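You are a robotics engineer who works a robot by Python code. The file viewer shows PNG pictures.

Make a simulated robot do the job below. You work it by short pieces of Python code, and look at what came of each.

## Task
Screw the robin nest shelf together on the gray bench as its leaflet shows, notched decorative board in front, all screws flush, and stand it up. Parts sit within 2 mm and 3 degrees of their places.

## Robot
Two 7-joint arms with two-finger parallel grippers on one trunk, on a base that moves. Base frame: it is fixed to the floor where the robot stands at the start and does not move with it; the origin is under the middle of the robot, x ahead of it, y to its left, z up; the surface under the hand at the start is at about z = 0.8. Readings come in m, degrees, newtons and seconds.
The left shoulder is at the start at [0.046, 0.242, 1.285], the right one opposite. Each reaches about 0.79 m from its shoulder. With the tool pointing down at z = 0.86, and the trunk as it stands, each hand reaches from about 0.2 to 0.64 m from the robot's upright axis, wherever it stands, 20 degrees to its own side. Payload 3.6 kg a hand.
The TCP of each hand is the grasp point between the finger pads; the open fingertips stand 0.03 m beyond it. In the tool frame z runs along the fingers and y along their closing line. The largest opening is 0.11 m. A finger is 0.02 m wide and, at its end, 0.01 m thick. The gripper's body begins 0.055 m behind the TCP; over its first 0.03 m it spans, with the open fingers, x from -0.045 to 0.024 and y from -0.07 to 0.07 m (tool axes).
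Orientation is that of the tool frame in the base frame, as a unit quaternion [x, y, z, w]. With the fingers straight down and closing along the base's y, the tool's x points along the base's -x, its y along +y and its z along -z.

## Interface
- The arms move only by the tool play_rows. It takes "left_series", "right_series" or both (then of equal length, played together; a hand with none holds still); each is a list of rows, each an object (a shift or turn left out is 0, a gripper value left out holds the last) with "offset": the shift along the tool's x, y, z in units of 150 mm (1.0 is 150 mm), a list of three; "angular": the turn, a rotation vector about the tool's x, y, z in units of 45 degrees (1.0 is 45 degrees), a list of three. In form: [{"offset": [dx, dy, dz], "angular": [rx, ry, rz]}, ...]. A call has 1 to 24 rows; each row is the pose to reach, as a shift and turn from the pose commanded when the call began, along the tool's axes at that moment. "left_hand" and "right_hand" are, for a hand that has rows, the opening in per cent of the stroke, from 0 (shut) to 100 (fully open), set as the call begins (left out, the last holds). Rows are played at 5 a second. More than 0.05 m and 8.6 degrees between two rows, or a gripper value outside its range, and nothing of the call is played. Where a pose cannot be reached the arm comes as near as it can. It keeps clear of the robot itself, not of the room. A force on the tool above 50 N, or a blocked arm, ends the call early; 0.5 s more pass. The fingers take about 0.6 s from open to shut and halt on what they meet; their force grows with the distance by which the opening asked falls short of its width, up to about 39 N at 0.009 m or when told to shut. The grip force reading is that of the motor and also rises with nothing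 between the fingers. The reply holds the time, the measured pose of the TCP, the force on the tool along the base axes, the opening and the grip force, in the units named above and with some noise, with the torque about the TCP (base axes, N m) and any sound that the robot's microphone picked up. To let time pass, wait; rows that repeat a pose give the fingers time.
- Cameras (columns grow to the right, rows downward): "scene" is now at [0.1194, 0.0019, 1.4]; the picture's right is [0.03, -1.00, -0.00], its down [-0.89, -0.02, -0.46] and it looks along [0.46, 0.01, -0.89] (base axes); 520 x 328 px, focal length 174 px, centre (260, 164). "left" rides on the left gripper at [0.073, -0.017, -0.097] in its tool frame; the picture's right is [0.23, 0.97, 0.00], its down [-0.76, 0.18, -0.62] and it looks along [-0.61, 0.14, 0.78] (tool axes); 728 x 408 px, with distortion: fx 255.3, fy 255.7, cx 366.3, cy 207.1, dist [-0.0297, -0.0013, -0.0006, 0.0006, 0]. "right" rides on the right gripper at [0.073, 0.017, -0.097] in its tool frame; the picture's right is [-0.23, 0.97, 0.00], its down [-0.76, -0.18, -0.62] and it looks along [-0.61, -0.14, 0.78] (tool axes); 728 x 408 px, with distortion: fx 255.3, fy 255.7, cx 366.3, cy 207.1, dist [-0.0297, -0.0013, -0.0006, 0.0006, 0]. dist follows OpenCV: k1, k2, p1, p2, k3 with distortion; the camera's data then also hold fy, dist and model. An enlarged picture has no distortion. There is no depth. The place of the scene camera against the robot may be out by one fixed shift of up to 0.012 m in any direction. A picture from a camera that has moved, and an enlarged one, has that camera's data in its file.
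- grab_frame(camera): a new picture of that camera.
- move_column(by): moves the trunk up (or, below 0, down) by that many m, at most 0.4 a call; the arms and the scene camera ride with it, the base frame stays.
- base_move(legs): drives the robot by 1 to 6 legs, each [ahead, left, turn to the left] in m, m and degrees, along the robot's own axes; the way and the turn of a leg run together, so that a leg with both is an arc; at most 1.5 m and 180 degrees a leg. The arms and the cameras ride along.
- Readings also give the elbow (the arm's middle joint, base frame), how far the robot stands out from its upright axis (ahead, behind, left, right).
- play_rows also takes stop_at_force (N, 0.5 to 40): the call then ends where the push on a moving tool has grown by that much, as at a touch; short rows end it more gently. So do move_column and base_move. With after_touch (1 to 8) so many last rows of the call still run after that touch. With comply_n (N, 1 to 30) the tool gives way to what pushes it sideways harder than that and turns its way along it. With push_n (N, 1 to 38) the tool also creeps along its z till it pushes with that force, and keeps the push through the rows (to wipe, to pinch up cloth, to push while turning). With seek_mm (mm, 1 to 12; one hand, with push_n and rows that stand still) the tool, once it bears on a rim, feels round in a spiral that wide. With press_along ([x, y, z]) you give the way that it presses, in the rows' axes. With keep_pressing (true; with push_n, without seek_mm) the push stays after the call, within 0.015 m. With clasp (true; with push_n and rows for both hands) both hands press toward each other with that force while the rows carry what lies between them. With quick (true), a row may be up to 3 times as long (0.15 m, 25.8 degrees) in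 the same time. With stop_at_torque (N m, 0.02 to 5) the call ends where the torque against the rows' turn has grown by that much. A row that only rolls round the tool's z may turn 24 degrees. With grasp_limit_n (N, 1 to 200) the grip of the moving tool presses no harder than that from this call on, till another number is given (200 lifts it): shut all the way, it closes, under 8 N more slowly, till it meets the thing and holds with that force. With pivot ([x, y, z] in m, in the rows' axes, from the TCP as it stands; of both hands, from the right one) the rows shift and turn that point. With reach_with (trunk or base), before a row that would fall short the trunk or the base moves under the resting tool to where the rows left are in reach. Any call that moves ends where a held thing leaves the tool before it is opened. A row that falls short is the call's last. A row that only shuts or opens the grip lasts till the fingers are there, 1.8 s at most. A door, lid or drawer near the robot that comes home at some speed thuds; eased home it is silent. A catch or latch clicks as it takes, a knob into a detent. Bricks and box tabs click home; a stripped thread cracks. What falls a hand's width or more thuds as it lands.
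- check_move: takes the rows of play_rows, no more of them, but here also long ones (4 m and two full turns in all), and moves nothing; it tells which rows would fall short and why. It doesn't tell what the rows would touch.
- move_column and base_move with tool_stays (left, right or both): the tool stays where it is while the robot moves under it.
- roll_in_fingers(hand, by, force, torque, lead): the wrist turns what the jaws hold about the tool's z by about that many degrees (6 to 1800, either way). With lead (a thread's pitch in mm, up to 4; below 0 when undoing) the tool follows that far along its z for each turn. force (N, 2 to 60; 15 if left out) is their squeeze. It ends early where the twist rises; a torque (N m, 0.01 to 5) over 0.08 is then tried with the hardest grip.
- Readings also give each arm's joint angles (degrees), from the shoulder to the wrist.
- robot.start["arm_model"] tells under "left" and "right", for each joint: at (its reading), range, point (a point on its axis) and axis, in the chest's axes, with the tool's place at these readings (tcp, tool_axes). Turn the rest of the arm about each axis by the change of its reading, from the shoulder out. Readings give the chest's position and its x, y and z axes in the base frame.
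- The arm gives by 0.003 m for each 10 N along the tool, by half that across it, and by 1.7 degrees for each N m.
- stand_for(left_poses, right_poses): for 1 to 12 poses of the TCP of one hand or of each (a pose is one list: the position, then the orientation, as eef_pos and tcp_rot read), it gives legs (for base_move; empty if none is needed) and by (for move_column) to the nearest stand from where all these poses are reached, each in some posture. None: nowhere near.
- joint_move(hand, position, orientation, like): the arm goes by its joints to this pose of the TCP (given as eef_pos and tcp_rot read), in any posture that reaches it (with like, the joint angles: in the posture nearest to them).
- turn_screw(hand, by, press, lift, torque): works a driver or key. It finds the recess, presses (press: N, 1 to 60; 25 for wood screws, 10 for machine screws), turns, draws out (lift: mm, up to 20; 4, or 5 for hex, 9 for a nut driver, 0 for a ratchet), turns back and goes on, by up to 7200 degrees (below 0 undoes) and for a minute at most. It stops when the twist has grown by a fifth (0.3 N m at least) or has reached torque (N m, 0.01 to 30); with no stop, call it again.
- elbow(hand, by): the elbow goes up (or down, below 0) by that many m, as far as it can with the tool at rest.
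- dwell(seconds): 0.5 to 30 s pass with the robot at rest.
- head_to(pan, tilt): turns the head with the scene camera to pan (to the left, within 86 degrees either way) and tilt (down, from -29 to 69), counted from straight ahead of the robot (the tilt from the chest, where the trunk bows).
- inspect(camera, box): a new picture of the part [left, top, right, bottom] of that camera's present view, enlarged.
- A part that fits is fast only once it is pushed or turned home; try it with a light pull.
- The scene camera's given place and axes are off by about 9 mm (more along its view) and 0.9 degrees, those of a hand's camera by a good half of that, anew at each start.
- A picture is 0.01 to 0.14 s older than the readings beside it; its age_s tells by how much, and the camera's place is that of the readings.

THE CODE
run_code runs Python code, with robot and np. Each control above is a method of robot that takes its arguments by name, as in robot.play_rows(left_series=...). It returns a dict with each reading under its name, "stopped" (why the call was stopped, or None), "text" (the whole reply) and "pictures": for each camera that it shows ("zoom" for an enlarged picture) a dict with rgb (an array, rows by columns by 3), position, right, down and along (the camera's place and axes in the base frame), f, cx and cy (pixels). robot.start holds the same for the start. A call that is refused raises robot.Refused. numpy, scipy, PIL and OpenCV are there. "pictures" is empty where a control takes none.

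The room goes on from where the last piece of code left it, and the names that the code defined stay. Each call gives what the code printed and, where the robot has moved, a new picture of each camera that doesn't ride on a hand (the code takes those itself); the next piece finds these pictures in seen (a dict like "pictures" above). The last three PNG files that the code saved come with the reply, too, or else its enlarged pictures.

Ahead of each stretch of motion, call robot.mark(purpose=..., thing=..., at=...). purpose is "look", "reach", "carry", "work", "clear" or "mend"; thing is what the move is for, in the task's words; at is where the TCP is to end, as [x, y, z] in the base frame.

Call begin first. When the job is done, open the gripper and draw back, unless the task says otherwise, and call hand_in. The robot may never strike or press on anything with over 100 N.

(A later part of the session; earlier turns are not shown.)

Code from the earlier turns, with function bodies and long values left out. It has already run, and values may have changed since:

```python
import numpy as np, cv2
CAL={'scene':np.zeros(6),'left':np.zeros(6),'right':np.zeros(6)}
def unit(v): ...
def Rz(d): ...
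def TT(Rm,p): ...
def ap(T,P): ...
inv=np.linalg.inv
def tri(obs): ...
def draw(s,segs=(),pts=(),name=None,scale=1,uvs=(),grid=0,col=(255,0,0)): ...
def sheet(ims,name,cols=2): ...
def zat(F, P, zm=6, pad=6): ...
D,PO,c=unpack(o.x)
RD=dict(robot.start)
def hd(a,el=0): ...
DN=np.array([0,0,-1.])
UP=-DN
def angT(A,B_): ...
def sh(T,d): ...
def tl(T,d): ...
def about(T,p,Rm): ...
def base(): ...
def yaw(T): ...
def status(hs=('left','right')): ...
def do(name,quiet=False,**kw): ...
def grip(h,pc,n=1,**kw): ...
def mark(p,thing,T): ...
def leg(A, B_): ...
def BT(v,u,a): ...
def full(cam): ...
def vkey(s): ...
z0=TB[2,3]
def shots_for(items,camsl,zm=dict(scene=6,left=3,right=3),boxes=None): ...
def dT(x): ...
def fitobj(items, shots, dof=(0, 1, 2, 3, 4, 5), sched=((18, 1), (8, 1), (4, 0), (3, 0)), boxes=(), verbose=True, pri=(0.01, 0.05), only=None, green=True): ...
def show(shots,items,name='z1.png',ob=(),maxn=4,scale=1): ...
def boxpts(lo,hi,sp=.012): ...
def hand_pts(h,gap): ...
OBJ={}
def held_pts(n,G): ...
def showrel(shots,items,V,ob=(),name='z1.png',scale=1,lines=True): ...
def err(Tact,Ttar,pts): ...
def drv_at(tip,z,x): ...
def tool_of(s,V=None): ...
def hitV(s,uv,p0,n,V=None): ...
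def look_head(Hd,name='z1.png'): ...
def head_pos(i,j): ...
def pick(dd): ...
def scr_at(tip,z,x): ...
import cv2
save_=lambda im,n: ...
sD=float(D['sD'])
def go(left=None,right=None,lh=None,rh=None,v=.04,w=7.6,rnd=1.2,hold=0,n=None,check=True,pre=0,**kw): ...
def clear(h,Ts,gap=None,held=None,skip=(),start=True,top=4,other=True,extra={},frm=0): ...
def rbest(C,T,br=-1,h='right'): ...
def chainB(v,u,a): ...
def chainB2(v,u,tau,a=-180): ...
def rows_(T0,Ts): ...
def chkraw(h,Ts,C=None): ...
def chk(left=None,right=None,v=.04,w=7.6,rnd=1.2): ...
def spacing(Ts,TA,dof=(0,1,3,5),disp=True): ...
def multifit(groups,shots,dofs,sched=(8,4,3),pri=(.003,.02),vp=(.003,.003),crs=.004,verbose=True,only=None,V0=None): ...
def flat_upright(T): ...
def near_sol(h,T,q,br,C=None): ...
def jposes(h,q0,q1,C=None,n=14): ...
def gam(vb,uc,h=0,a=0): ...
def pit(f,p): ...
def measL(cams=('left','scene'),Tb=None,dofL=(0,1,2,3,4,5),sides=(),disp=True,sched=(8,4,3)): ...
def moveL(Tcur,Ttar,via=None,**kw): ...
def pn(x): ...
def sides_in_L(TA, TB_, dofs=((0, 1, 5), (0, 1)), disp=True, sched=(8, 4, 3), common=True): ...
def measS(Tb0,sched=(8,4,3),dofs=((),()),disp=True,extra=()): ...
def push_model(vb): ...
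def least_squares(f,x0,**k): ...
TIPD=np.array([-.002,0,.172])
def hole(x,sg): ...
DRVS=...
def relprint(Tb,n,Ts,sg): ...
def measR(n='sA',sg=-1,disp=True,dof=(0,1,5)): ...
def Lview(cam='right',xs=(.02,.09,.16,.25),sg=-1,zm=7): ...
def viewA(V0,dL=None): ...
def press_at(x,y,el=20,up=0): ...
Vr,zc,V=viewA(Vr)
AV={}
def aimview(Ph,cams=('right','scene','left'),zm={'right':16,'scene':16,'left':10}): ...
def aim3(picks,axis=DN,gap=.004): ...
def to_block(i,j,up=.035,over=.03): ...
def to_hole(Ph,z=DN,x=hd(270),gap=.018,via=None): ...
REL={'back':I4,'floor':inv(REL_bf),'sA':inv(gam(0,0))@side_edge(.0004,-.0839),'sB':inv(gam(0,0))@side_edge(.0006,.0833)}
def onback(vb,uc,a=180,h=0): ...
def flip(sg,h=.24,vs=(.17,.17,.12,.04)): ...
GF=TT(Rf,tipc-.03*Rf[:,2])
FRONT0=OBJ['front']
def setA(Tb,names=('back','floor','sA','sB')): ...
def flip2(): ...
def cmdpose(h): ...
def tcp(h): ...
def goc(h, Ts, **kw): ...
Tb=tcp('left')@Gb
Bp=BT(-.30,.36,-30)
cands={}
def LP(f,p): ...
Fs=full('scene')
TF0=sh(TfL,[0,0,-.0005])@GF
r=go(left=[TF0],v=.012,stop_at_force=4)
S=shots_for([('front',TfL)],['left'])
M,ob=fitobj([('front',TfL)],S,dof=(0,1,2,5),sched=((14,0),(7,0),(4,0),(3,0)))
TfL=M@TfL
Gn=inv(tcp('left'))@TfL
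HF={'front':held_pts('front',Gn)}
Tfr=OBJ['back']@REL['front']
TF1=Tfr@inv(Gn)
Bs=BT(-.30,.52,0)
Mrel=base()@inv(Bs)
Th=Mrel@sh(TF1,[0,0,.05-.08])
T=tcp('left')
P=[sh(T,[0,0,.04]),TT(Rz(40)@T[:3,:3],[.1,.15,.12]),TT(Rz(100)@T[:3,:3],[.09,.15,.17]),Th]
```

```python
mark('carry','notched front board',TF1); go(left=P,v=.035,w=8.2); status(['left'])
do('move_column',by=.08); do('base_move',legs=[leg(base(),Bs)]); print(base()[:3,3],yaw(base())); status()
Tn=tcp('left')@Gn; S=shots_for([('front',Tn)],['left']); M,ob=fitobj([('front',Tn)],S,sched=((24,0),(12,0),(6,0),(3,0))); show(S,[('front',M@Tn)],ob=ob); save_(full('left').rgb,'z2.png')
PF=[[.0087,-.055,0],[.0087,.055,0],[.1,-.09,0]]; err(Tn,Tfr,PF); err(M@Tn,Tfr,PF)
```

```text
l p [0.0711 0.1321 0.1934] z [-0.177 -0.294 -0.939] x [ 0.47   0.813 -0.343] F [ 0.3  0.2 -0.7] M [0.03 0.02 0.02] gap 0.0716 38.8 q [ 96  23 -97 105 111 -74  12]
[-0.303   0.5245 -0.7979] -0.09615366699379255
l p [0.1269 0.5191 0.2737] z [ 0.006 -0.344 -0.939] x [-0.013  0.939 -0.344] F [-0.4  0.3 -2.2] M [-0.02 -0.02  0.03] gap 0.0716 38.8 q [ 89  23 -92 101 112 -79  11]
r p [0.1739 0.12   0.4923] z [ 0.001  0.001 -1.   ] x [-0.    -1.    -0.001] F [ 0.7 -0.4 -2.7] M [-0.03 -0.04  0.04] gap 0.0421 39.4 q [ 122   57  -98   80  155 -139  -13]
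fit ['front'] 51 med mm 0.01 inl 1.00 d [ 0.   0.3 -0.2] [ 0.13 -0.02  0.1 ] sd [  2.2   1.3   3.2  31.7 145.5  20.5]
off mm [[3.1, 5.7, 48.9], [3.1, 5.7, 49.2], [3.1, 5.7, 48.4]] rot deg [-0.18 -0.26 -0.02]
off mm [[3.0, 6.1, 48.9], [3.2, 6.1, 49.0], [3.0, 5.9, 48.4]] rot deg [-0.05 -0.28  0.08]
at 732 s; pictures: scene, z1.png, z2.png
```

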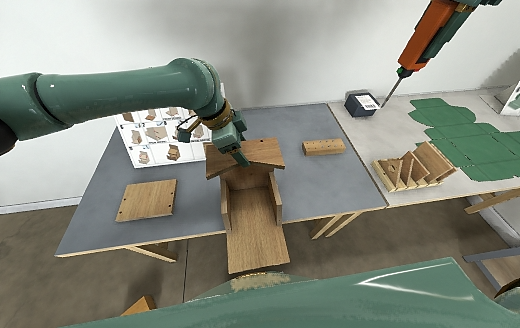

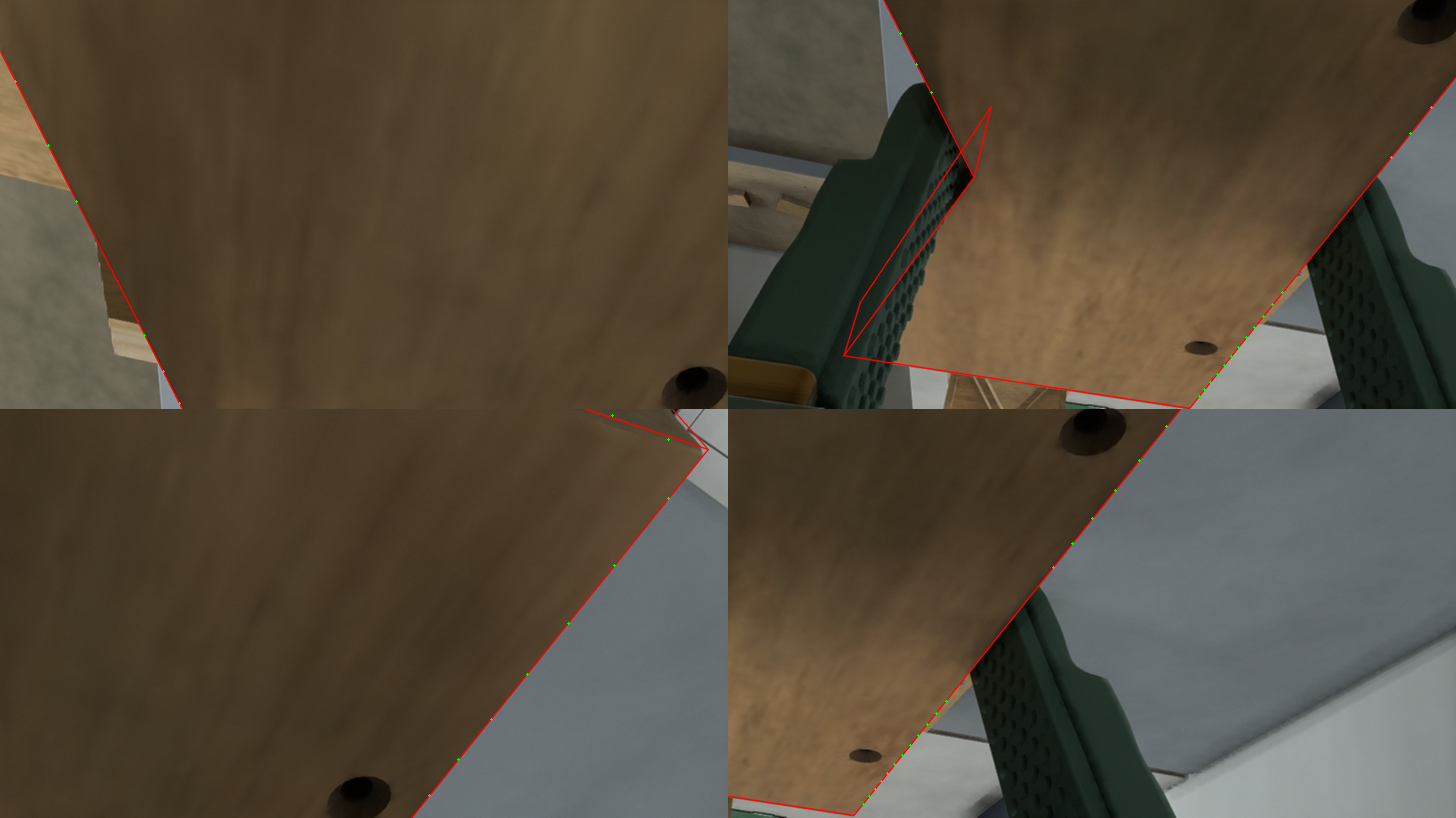

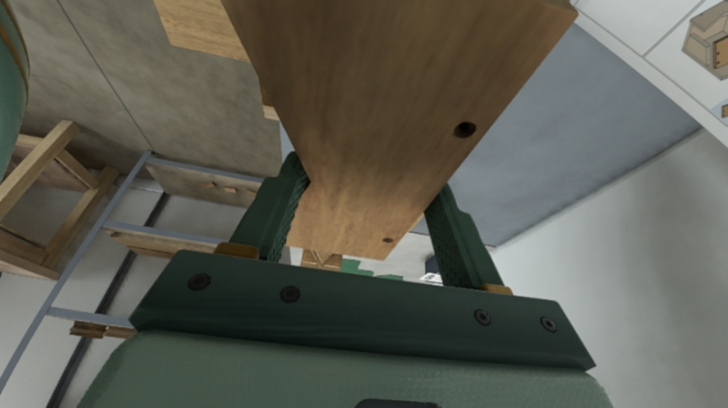

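```python
A=[(n,OBJ[n]) for n in('back','floor','sA','sB')]; Tn=M@Tn; Gn=inv(tcp('left'))@Tn
S=shots_for(A+[('front',Tn)],['scene'],zm={'scene':5})
out,ob,V=multifit([A,[('front',Tn)]],S,[(0,1,5),(0,1,2,5)],sched=(12,6,3),crs=0,pri=(.005,.02),vp=(.001,.001)); err(out[0][0][1],OBJ['back'],[[0,0,0],[.28,0,0]]); setA(out[0][0][1]); Tfr=OBJ['back']@REL['front']; err(out[1][0][1],Tfr,PF)
Tnm=out[1][0][1]; Tgoal=sh(Tfr,[0,0,.004])@inv(Tnm)@tcp('left')
Hd=head_pos(0,3)+[.002,-.001,0]; Tp=drv_at(Hd+[0,0,.024],DN,hd(270))
mark('carry','notched front board',Tgoal); go(left=[sh(Tgoal,[0,0,.015]),Tgoal],right=[sh(Tp,[-.01,0,.06]),Tp],v=.035); status()
Tn=sh(Tfr,[0,0,.004]); A=[(n,OBJ[n]) for n in('back','floor','sA','sB')]; S=shots_for(A+[('front',Tn)],['scene'],zm={'scene':5})
out,ob,V=multifit([A,[('front',Tn)]],S,[(),(0,1,2,5)],sched=(10,5,3),crs=0,pri=(.003,.02),vp=(.001,.001)); err(out[1][0][1],Tfr,PF); showrel(S,sum(out,[]),V,ob)
dd,q=look_head(Hd,name='z2.png')
```

```text
multi 566 med mm 0.10 inl 0.93 {'scene': [0.0, 0.1, 0.1, 0.5, -0.4, 0.3]}
off mm [[-0.8, 1.1, 0.0], [-0.7, 0.8, 0.0]] rot deg [-0.    0.    0.06]
off mm [[5.9, 4.5, 48.7], [6.1, 4.5, 48.8], [5.9, 4.4, 48.2]] rot deg [-0.05 -0.28  0.1 ]
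l p [0.1223 0.514  0.2291] z [ 0.005 -0.344 -0.939] x [-0.014  0.939 -0.344] F [-0.1 -0.7 -1.6] M [ 0.03 -0.01 -0.03] gap 0.0716 38.8 q [ 84  22 -94 100 105 -76  10]
r p [0.2857 0.1565 0.2388] z [ 0.001  0.    -1.   ] x [ 0. -1. -0.] F [-0.7 -0.5 -3.1] M [-0.04 -0.01 -0.01] gap 0.0421 39.1 q [  85   38  -86   53  117 -102  -43]
multi 560 med mm 0.11 inl 0.94 {'scene': [-0.5, 0.2, -0.1, 0.4, -0.7, -0.1]}
off mm [[0.4, 0.7, 4.0], [0.8, 0.7, 4.0], [0.3, 0.5, 4.0]] rot deg [ 0.   -0.    0.17]
head [0.2844 0.1592 0.0426] q 0.78 tip-head mm [-0.5 -0.6 23.8]
at 735 s; pictures: scene, z1.png, z2.png
```

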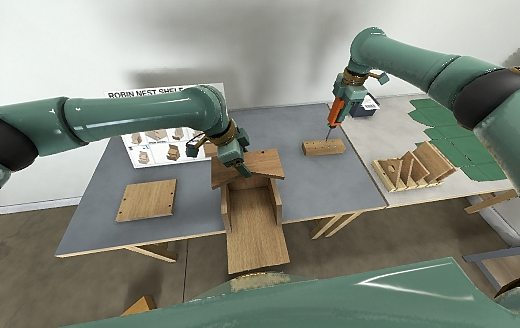

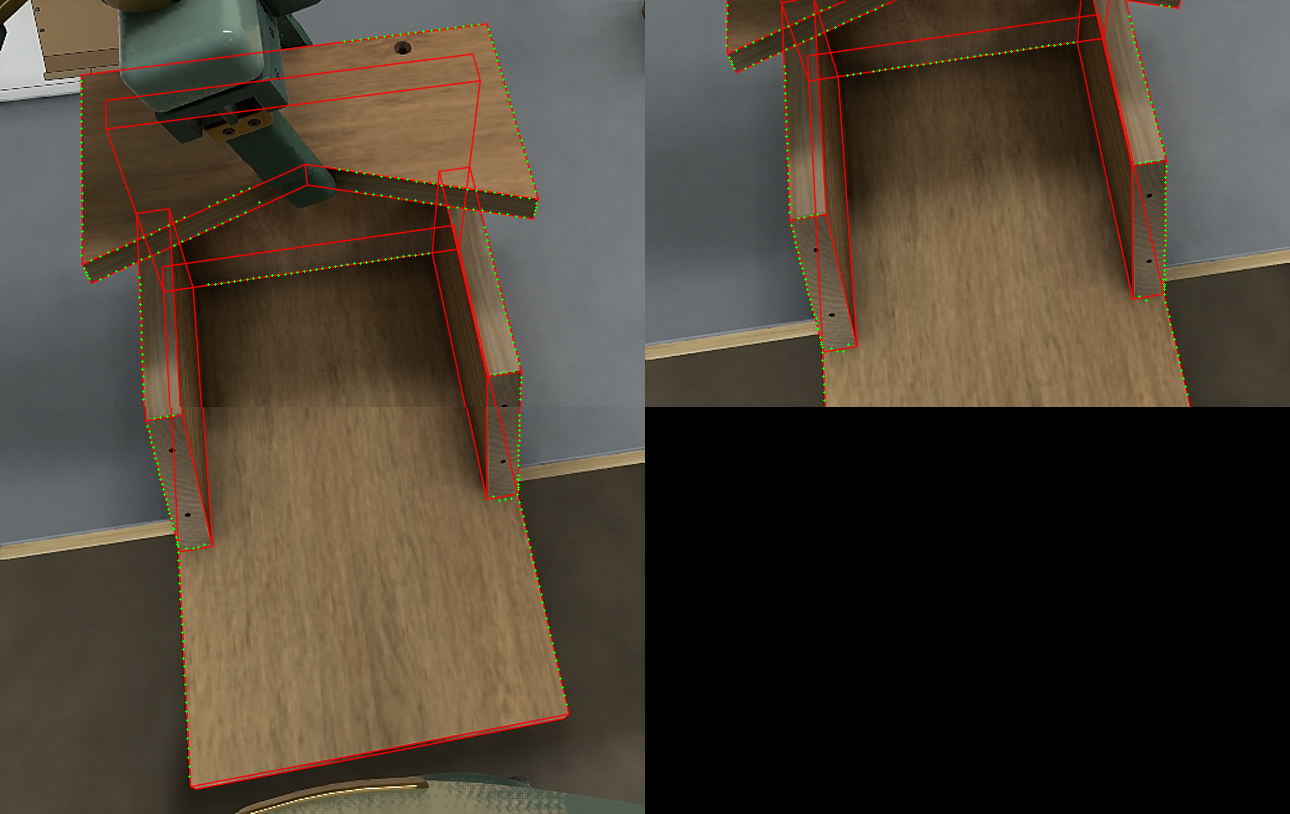

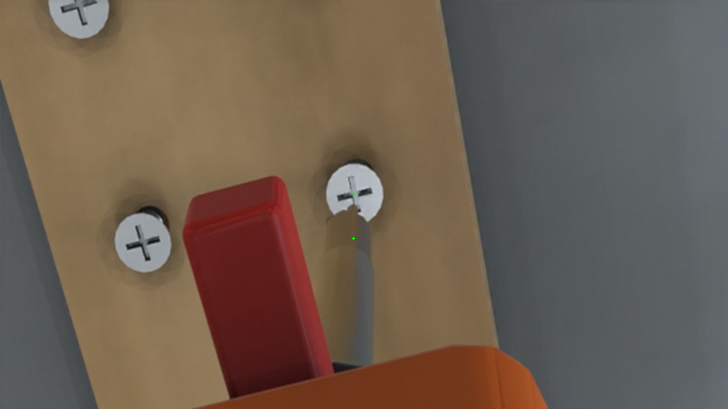

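```python
Fr=full('right'); Fs=full('scene'); Pq=ap(tcp('right'),TIPD+[.002,0,.01]); s=zat(Fr,[Pq],zm=16); s2=zat(Fs,[Pq],zm=16)
AV.clear(); AV['right']=(s,1,np.array([0,0])); AV['scene']=(s2,1.24,np.array([728,0])); sheet([s.rgb,draw(s2,scale=1.24)],'z1.png')
for d in([0,0,0],[.0035,0,0]): print(s.proj(ap(tool_of(s),TIPD+d)),s2.proj(ap(tool_of(s),TIPD+d))*1.24+[728,0])
```

```text
[367.2394 270.1779] [1056.8956  175.0166]
[355.4785 220.3902] [1072.1353  173.3184]
at 735 s; pictures: z1.png
```

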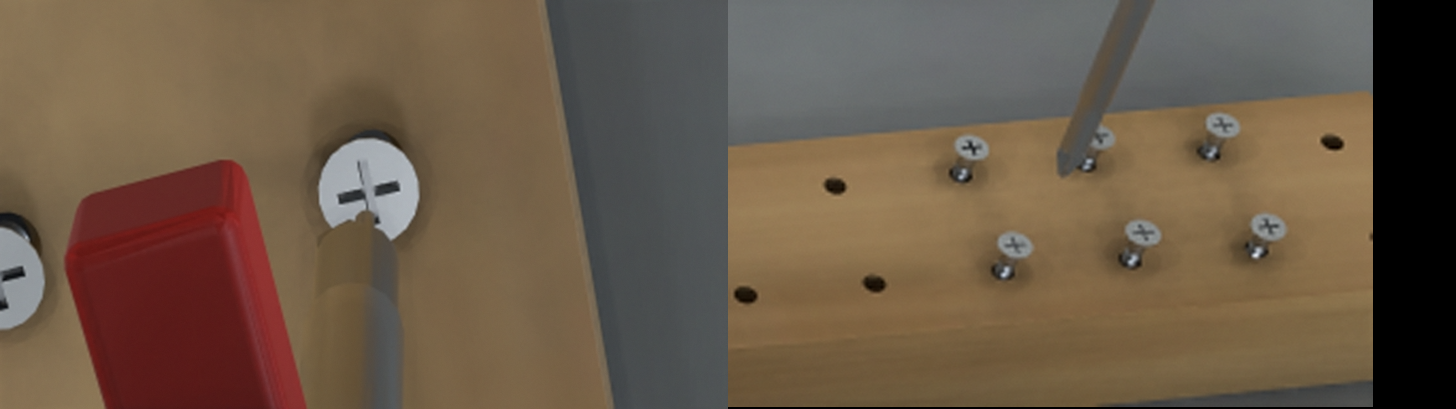

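```python
px=lambda c,q:(np.array(q,float)-AV[c][2])/AV[c][1]
Pt,e=tri([(s,px('right',(358,230))),(s2,px('scene',(1063,175)))]); Ph,e2=tri([(s,px('right',(369,192))),(s2,px('scene',(1015,245)))]); print(((Pt-Ph)*1e3).round(1),e,e2,ap(inv(tcp('right')),Pt).round(4))
TIPD=np.array([.0005,0,.172]); STIP=np.array([.0008,.0004,.2058]); dd,q=look_head(Hd,name=None); dd=(dd+Pt-Ph)/2; print(dd)
r=pick(dd); cv2.imwrite('z2.png',cv2.imread('z1.png')); assert not r['stopped']
OBJ['front']=out[1][0][1]
def fhole(sg): return ap(OBJ['front'],[.0086,sg*.055,.0174])
Ph=fhole(-1); print(Ph); Th=scr_at(Ph+[0,0,.02],DN,hd(-45)); T=tcp('right')
path=[sh(T,[0,0,.035]),scr_at([.25,.22,.17],DN,hd(-100)),scr_at(Ph+[.03,-.08,.04],DN,hd(-55)),Th]
d=clear('right',path,held=DRVS,top=5,frm=.1); print(chk(right=path)); clear('right',[sh(Th,[0,0,-.058])],held={'drv':DRVS['drv']},start=False,top=4)
```

```text
[-0.5 -3.4 23.3] [0.41, 0.41] [0.58, 0.58] [ 0.0003 -0.0004  0.1731]
head [0.2844 0.1592 0.0426] q 0.78 tip-head mm [-0.5 -3.1 23.8]
[-0.0005 -0.0032  0.0236]
[turn_screw] t=763.5   turned: 0.0
moved [-0.6 -1.1 10.6] roll -0 t 28
r p [0.285  0.1594 0.2318] z [ 0.001  0.    -1.   ] x [-0.001 -1.    -0.   ] F [-1.  -0.3 -2.8] M [-0.01 -0.01  0.02] gap 0.0421 39.5 q [  84   38  -85   53  116 -102  -43]
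[0.1502 0.5622 0.2122]
clear r ['drv-left5 -47@0.98', 'drv-left3 -42@0.98', 'bit-left0 -30@0.91', 'fing-left5 -27@0.98', 'bit-left5 -23@0.98']
right hand would fall short: row 14, 15 (row 14: the arm would meet the other arm; short by 0.015 m and 2.0 degrees; the last pose is in reach with the trunk moved by -0.05 m; with reach_with the robot looks for a place from which the rows are in reach)
clear r ['drv-left5 -47@0.00', 'drv-left3 -42@0.00', 'fing-left5 -40@0.00', 'fing-left3 -35@0.00']
at 764 s; pictures: scene, z1.png, z2.png
```

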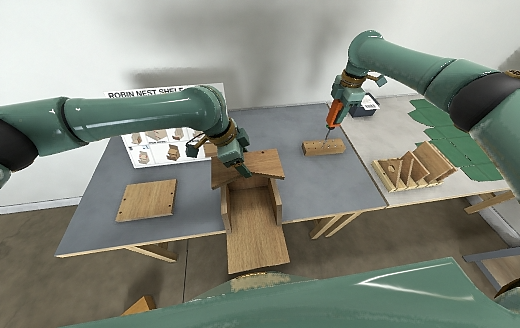

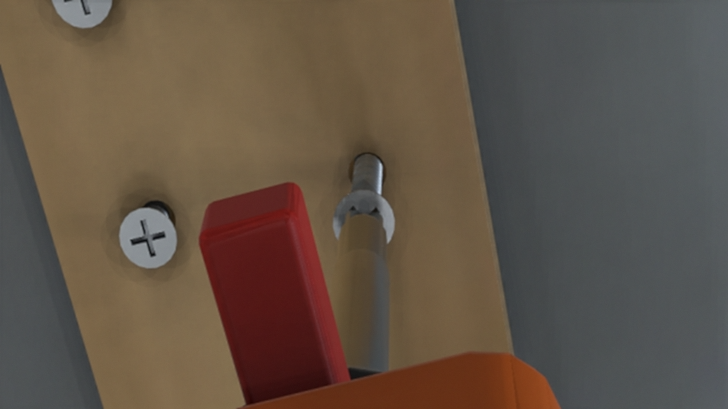

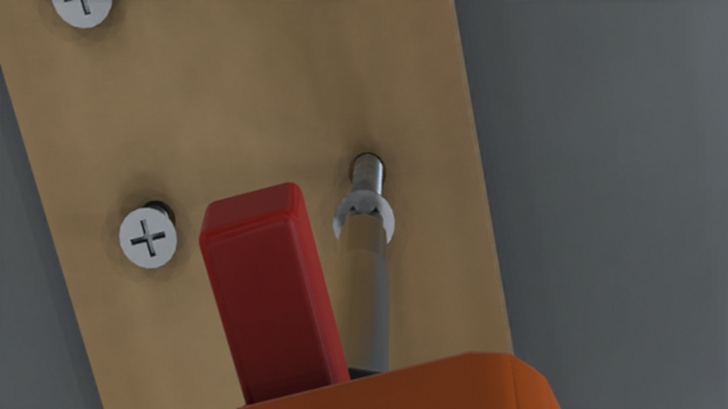

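```python
Ph=fhole(1); print(Ph); Th=scr_at(Ph+[0,0,.02],DN,hd(-45)); T=tcp('right')
path=[sh(T,[0,0,.035]),scr_at([.25,.22,.17],DN,hd(-85)),scr_at(Ph+[.03,-.08,.04],DN,hd(-55)),Th]
d=clear('right',path,held=DRVS,top=5,frm=.1); d2=clear('right',[sh(Th,[0,0,-.058])],held={'drv':DRVS['drv']},start=False,top=4); assert min(d,d2)>.012
mark('carry','screw',Th); go(right=path,v=.03); status(); 
Fr=full('right'); save_(Fr.rgb,'z2.png'); Tb=OBJ['back']
zc=[zat(Fr,[ap(Tb,p)],zm=zm) for p,zm in(([0,-.0925,-.17],12),([0,-.0925,-.05],6),([0,0,-.17],6),([.06,-.095,-.18],7))]
sheet([z.rgb for z in zc],'z1.png')
```

```text
[0.1523 0.4522 0.2122]
clear r ['bit-front 18@0.97', 'drv-left5 29@0.97', 'body-left5 32@0.97', 'drv-left0 33@0.97', 'bit-block 34@0.11']
clear r ['body-left5 10@0.00', 'drv-left0 12@0.00', 'body-left3 15@0.00', 'drv-left5 19@0.00']
Traceback (most recent call last):
  File "code202", line 3, in <module>
    d=clear('right',path,held=DRVS,top=5,frm=.1); d2=clear('right',[sh(Th,[0,0,-.058])],held={'drv':DRVS['drv']},start=False,top=4); assert min(d,d2)>.012
                                                                                                                                            ^^^^^^^^^^^^^^
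AssertionError
at 764 s; pictures: none, as the robot has not moved
```

```python
from scipy.spatial import cKDTree
def handgap(Tl,Tr,gl=None):
    PL=hand_pts('left',RD['left_finger_gap'] if gl is None else gl); PR=hand_pts('right',.042); PR['drv']=boxpts([-.022,-.021,-.05],[.022,.021,.065],.006); PR['chuck']=boxpts([-.012,-.012,.065],[.012,.012,.1],.006); PR['bit']=DRVS['bit'][:15]
    return sorted((round(cKDTree(ap(Tl,a)).query(ap(Tr,b))[0].min()*1e3),i,j) for i,a in PL.items() for j,b in PR.items())[:3]
for a in(-45,-60,-75,-90):
    print(a,handgap(sh(tcp('left'),[0,0,-.004]),scr_at(Ph+[0,0,-.04],DN,hd(a))))
```

```text
-45 [(16, 'body', 'drv'), (21, 'wrist', 'body'), (22, 'body', 'chuck')]
-60 [(16, 'body', 'drv'), (22, 'body', 'chuck'), (31, 'wrist', 'body')]
-75 [(19, 'body', 'drv'), (24, 'body', 'chuck'), (36, 'wrist', 'body')]
-90 [(23, 'body', 'drv'), (26, 'body', 'chuck'), (32, 'wrist', 'body')]
at 764 s; pictures: none, as the robot has not moved
```

```python
Th=scr_at(Ph+[0,0,.02],DN,hd(-55)); path=[sh(T,[0,0,.035]),scr_at([.25,.22,.17],DN,hd(-85)),scr_at(Ph+[.03,-.08,.04],DN,hd(-62)),Th]
mark('carry','screw',Th); go(right=path,v=.03); status(); 
Fr=full('right'); save_(Fr.rgb,'z2.png'); Tb=OBJ['back']
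zc=[zat(Fr,[ap(Tb,p)],zm=zm) for p,zm in(([0,-.0925,-.17],12),([0,-.0925,-.05],6),([0,0,-.17],6),([.06,-.095,-.18],7))]
sheet([z.rgb for z in zc],'z1.png')
```

```text
l p [0.1219 0.514  0.2292] z [ 0.005 -0.344 -0.939] x [-0.014  0.939 -0.344] F [-0.2  0.2 -0.6] M [-0.03 -0.05 -0.01] gap 0.0716 39.3 q [ 84  22 -94 100 105 -76  10]
r p [0.1515 0.4523 0.4387] z [-0. -0. -1.] x [ 0.576 -0.817  0.   ] F [ 1.4 -0.  -3. ] M [0.   0.03 0.01] gap 0.0421 38.8 q [ 109   21  -87   90  147 -122  -12]
at 768 s; pictures: scene, z2.png, z1.png
```

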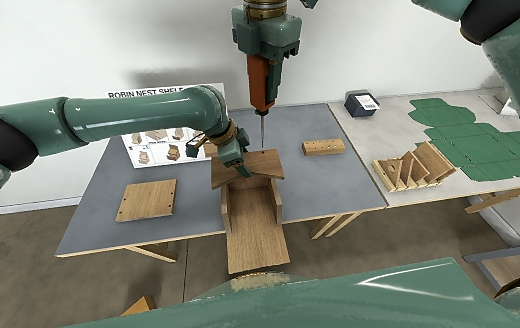

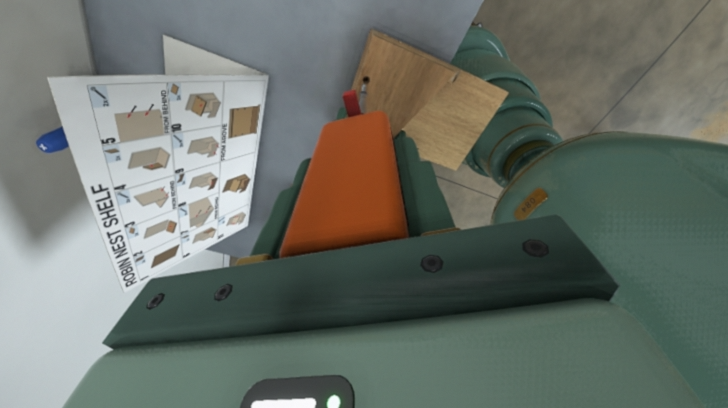

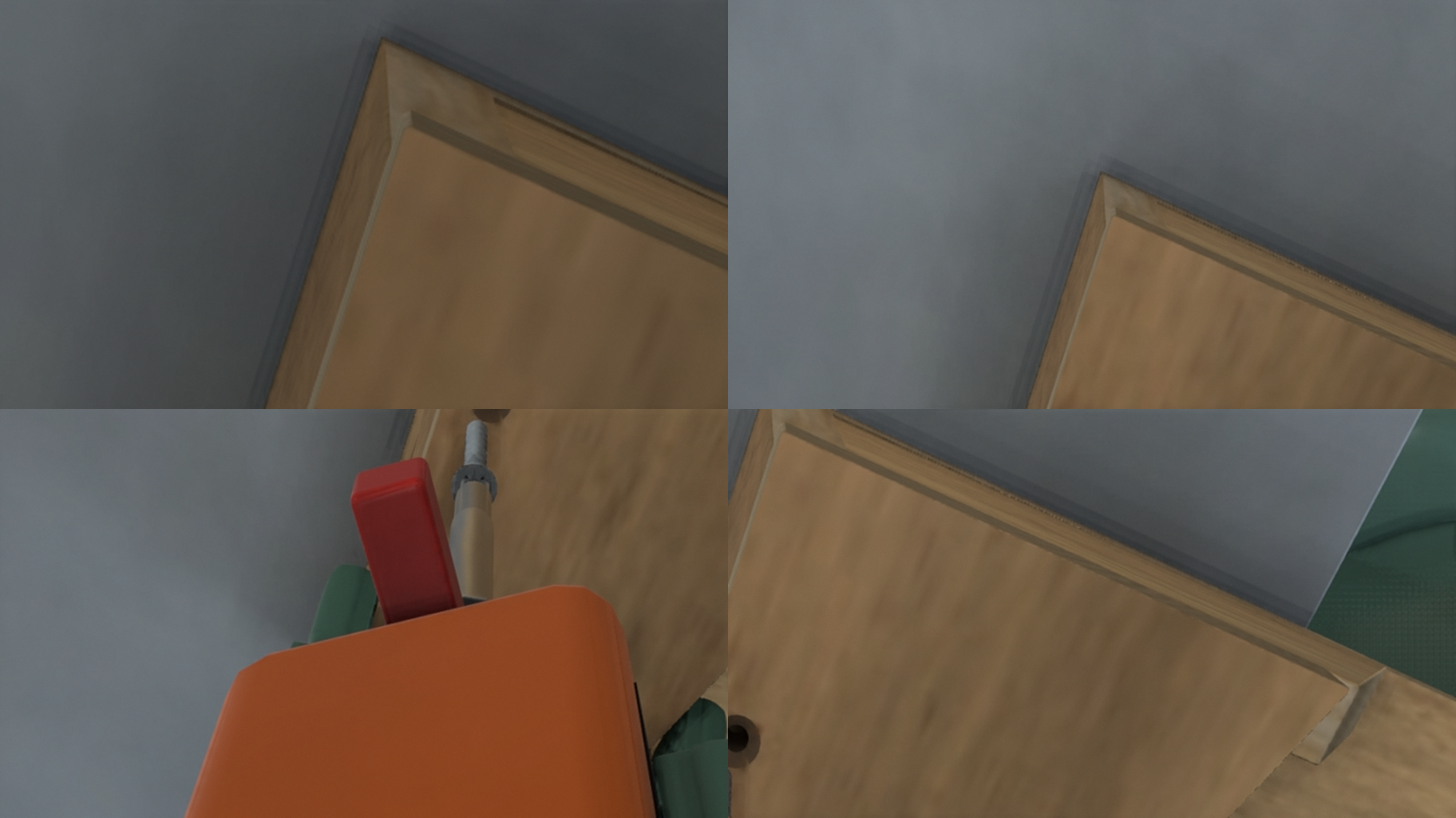

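```python
def measF(Tn,V0=None,dof=(0,1,2,5),disp=True,crs=.003):
    Fr=full('right'); Tb=OBJ['back']; A=[(n,OBJ[n]) for n in('back','floor','sA','sB')]
    Sr=[zat(Fr,[ap(Tb,p)],zm=zm) for p,zm in(([0,-.0925,-.17],9),([.07,-.095,-.18],7),([.22,-.06,0],5),([0,-.04,-.17],8))]
    Ss=shots_for(A+[('front',Tn)],['scene'],zm={'scene':5}); S=Sr+Ss
    if V0 is not None: V0={vkey(s):V0[s.cam] for s in(Sr[0],Ss[0])}
    out,ob,V=multifit([A,[('front',Tn)]],S,[(),dof],sched=(7,4,3),crs=crs,V0=V0,pri=(.003,.02),vp=(.002,.002)); err(out[1][0][1],OBJ['back']@REL['front'],PF)
    if disp: showrel(Sr+Ss[:1],sum(out,[]),V,ob)
    return out[1][0][1],{k[0]:v for k,v in V.items()}
Tnm,Vf=measF(OBJ['front'])
```

```text
multi 619 med mm 0.08 inl 0.96 {'right': [-0.5, 0.1, 0.8, 0.0, -0.5, -0.8], 'scene': [-0.4, 0.5, 0.0, 0.8, -1.6, -0.7]}
off mm [[0.0, 1.1, 3.7], [0.6, 1.1, 3.7], [-0.2, 0.6, 3.7]] rot deg [ 0.  -0.   0.3]
at 768 s; pictures: z1.png
```

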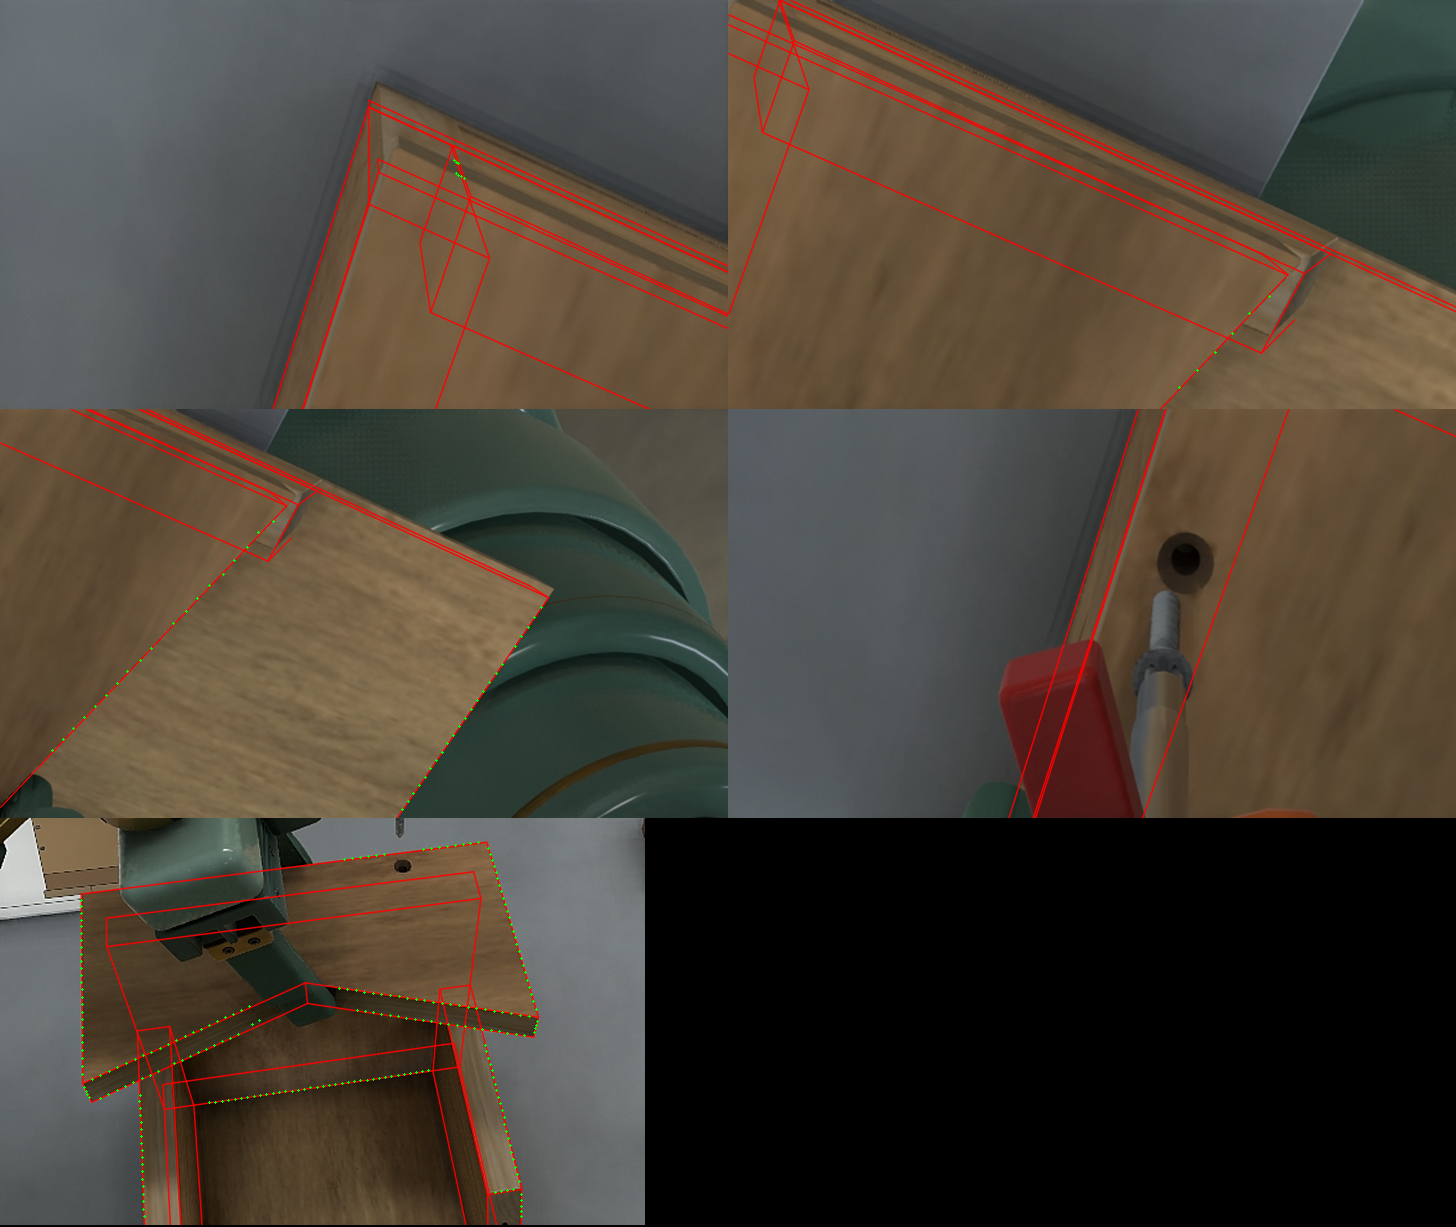

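```python
Fr=full('right'); Tb=OBJ['back']; Tn=OBJ['front']
zc=[zat(Fr,[P],zm=20) for P in(ap(Tn,[0,.099,.01]),ap(Tb,[.16,-.088,-.05]),ap(Tb,[.285,-.0925,0]),ap(Tb,[.285,.0925,0]),ap(Tn,[0,.045,.01]))]
sheet([z.rgb for z in zc],'z1.png')
```

```text
at 768 s; pictures: z1.png
```

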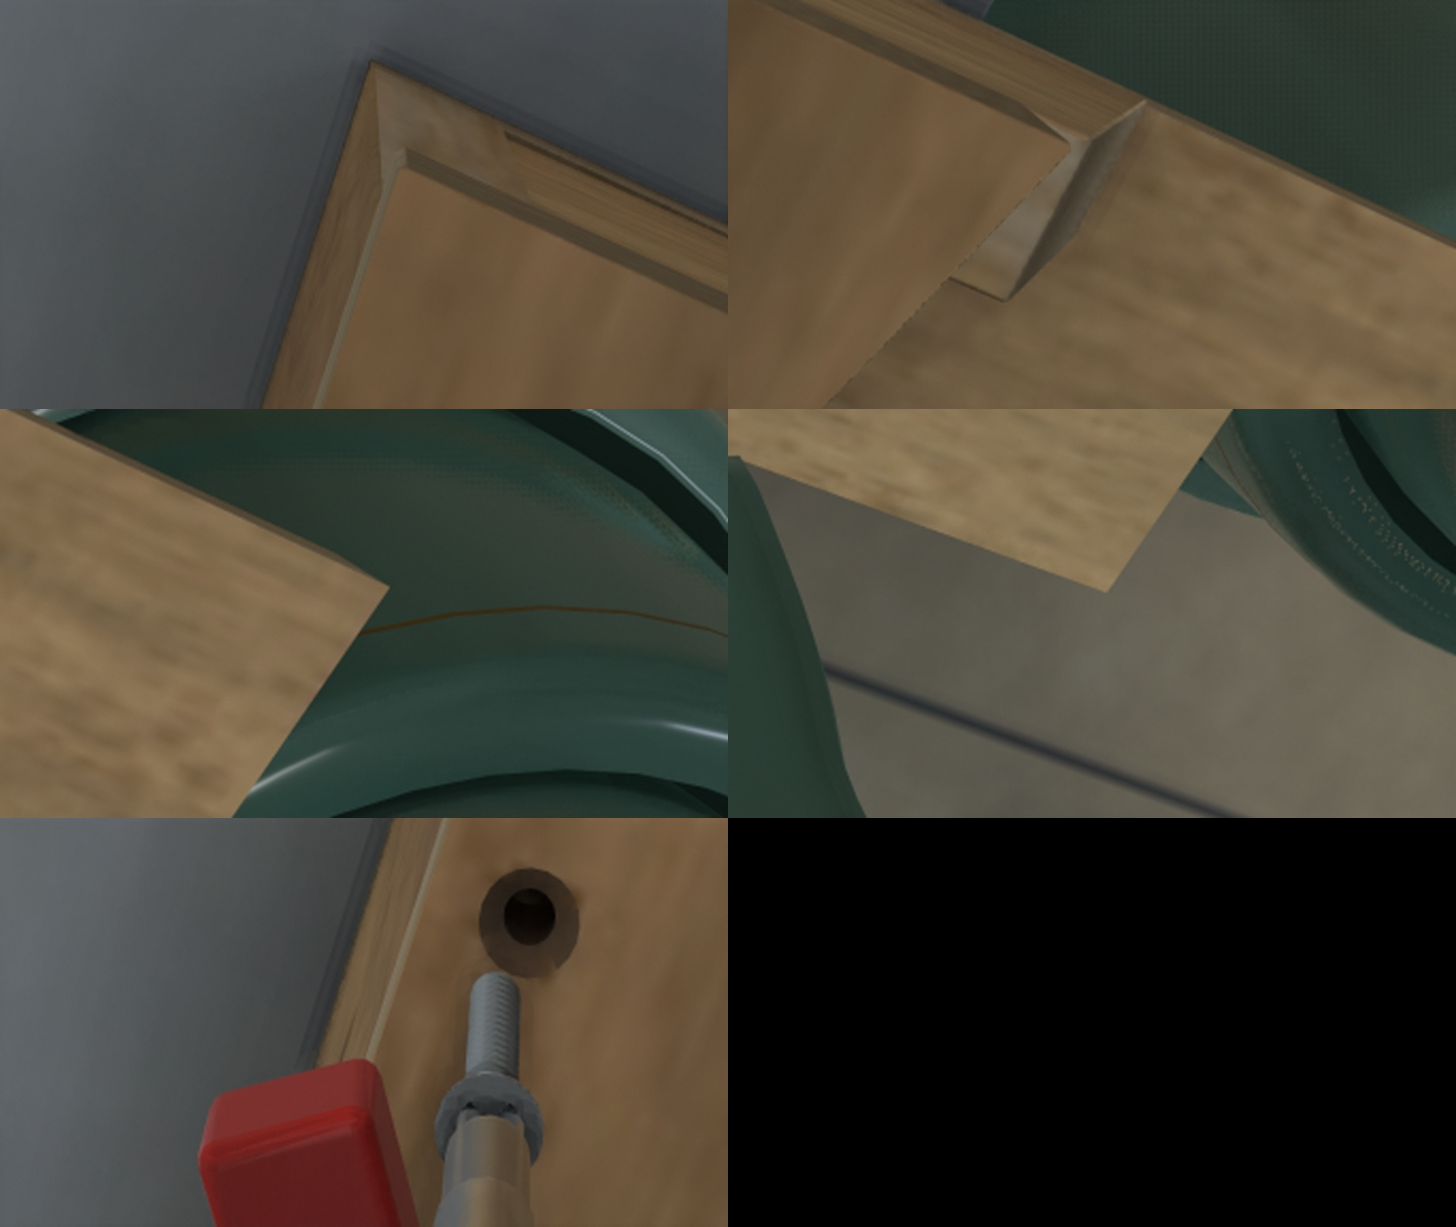

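```python
def pnp(refp,refl,movp,Tref,Tmov,dof=(0,1,5),cam='right',vp=(.003,.004)):
    c=ap(Tmov,np.mean([p[1] for p in movp],0)); dof=list(dof)
    def f(x):
        cal=dict(CAL); cal[cam]=CAL[cam]+x[:6]; z=np.zeros(6); z[dof]=x[6:]; Tm=TT(np.eye(3),c)@dT(z)@TT(np.eye(3),-c)@Tmov; o=[]
        for s,P,uv in refp: o+=list(s.proj(ap(Tref,P),cal)-uv)
        for s,P,uv in movp: o+=list(s.proj(ap(Tm,P),cal)-uv)
        for s,A,B_,uv in refl:
            a,b=s.proj(ap(Tref,A),cal),s.proj(ap(Tref,B_),cal); t=unit(b-a); o.append(t[0]*(uv[1]-a[1])-t[1]*(uv[0]-a[0]))
        return np.r_[np.array(o)/1.5,x[:3]/vp[0],x[3:6]/vp[1]],Tm
    o=least_squares(lambda x:f(x)[0],np.zeros(6+len(dof)),x_scale=.001); sd=np.sqrt(np.diag(np.linalg.inv(o.jac.T@o.jac)))
    print('V',(o.x[:6]*1e3).round(1),'res px',(o.fun[:-6]*1.5).round(0),'sd',(sd[6:]*1e3).round(2)); return f(o.x)[1],o.x[:6]
W2=.09256; NW=D['nW']/2; NH=D['nH']
refp=[(zc[0],[0,-W2,.0174],(373,61)),(zc[1],[.1777,-W2,0],(418,101)),(zc[1],[.1399,-W2,-sD],(361,141)),(zc[1],[.1399,-W2+.0174,-sD],(278,301)),(zc[2],[.2852,-W2,0],(389,178)),(zc[3],[.2852,W2,0],(378,183))]
refl=[(zc[0],[0,-W2,0],[0,-W2,-.17],(384,183))]
movp=[(zc[0],[0,NW,.0174],(402,167)),(zc[0],[0,NW,0],(405,150)),(zc[1],[NH,NW,.0174],(343,144)),(zc[1],[NH,NW,0],(282,95)),(zc[4],[.0086,.055,.0174],(529,104))]
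Tfr=OBJ['back']@REL['front']
Tm,Vr=pnp(refp,refl,movp,OBJ['back'],sh(Tfr,[0,0,.0038])); err(Tm,Tfr,PF)
Tm,Vr=pnp(refp,refl,movp,OBJ['back'],sh(Tfr,[0,0,.0038]),dof=(0,1,2,5)); err(Tm,Tfr,PF)
```

```text
V [-2.4  4.4  0.5  0.6 -0.6 -1.1] res px [ 1. -1. -1.  4.  5. -2. -0.  2. -2. -1.  1. -2.  1.  1. -4. -1. -3. -3.  4.  5.  3. -2. -3.] sd [0.16 0.18 1.13]
off mm [[-0.5, 1.7, 3.8], [0.0, 1.7, 3.8], [-0.7, 1.3, 3.8]] rot deg [ 0.   -0.    0.28]
V [-2.3  4.6  0.4  0.7 -0.8 -1.2] res px [ 1. -1. -1.  4.  5. -2. -1.  2. -2. -1.  1. -2.  1.  1. -4. -1. -3. -3.  4.  5.  3. -2. -3.] sd [0.17 0.18 0.53 1.13]
off mm [[-0.5, 1.7, 4.1], [0.0, 1.7, 4.1], [-0.7, 1.2, 4.1]] rot deg [0.   0.   0.28]
at 768 s; pictures: none, as the robot has not moved
```

```python
BX=[[int(round(x)) for x in b] for b in []]
Tcur=sh(about(Tfr,ap(Tfr,[.0086,.055,0]),Rz(.27)),[.0002,.0014,.0038]); Mv=sh(Tfr,[0,0,.0008])@inv(Tcur); T=tcp('left')
go(left=[sh(Mv@T,[0,0,.0015]),Mv@T],n=4,check=False); status(['left'])
Fr2=full('right'); zc2=[zat(Fr,[P],zm=20) for P in(ap(Tn,[0,.099,.01]),ap(Tb,[.16,-.088,-.05]),ap(Tb,[.285,-.0925,0]),ap(Tb,[.285,.0925,0]),ap(Tn,[0,.045,.01]))]
def track(z_old,z_new,uv,r=22,w=40):
    x,y=[int(a) for a in uv]; g=lambda z:cv2.GaussianBlur(z.rgb.astype(np.float32),(0,0),1); A=np.pad(g(z_old),((80,80),(80,80),(0,0)),'edge'); B_=np.pad(g(z_new),((80,80),(80,80),(0,0)),'edge')
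    t=A[y+80-r:y+80+r,x+80-r:x+80+r]; m=cv2.matchTemplate(B_[y+80-r-w:y+80+r+w,x+80-r-w:x+80+r+w],t,cv2.TM_CCOEFF_NORMED); i,j=np.unravel_index(m.argmax(),m.shape); return (x+j-w,y+i-w),m.max()
def retrack(pts,zs_old,zs_new):
    out=[]
    for p in pts:
        i=[k for k,z in enumerate(zs_old) if z is p[0]][0]; uv,q=track(zs_old[i],zs_new[i],p[-1]); out.append((zs_new[i],)+tuple(p[1:-1])+(uv,)); print(np.array(uv)-p[-1],round(q,2),end='; ')
    print(); return out
rp2=retrack(refp,zc,zc2); mp2=retrack(movp,zc,zc2); sheet([draw(z,uvs=[p[-1] for p in rp2+mp2 if p[0] is z]) for z in(zc2[0],zc2[1],zc2[4])],'z1.png')
```

```text
l p [0.1204 0.5108 0.2266] z [-0.    -0.344 -0.939] x [-0.007  0.939 -0.344] F [-0.2 -0.2 -1.3] M [ 0.02 -0.02  0.02] gap 0.0716 39.1 q [ 84  22 -94 100 105 -76   9]
[5 4] 1.0; [5 4] 0.99; [5 6] 0.94; [5 4] 0.98; [4 3] 1.0; [4 3] 1.0; 
[ 31 -10] 0.82; [32 -9] 0.78; [5 7] 0.83; [17 -3] 0.94; [ 24 -14] 0.99;
at 769 s; pictures: scene, z1.png
```

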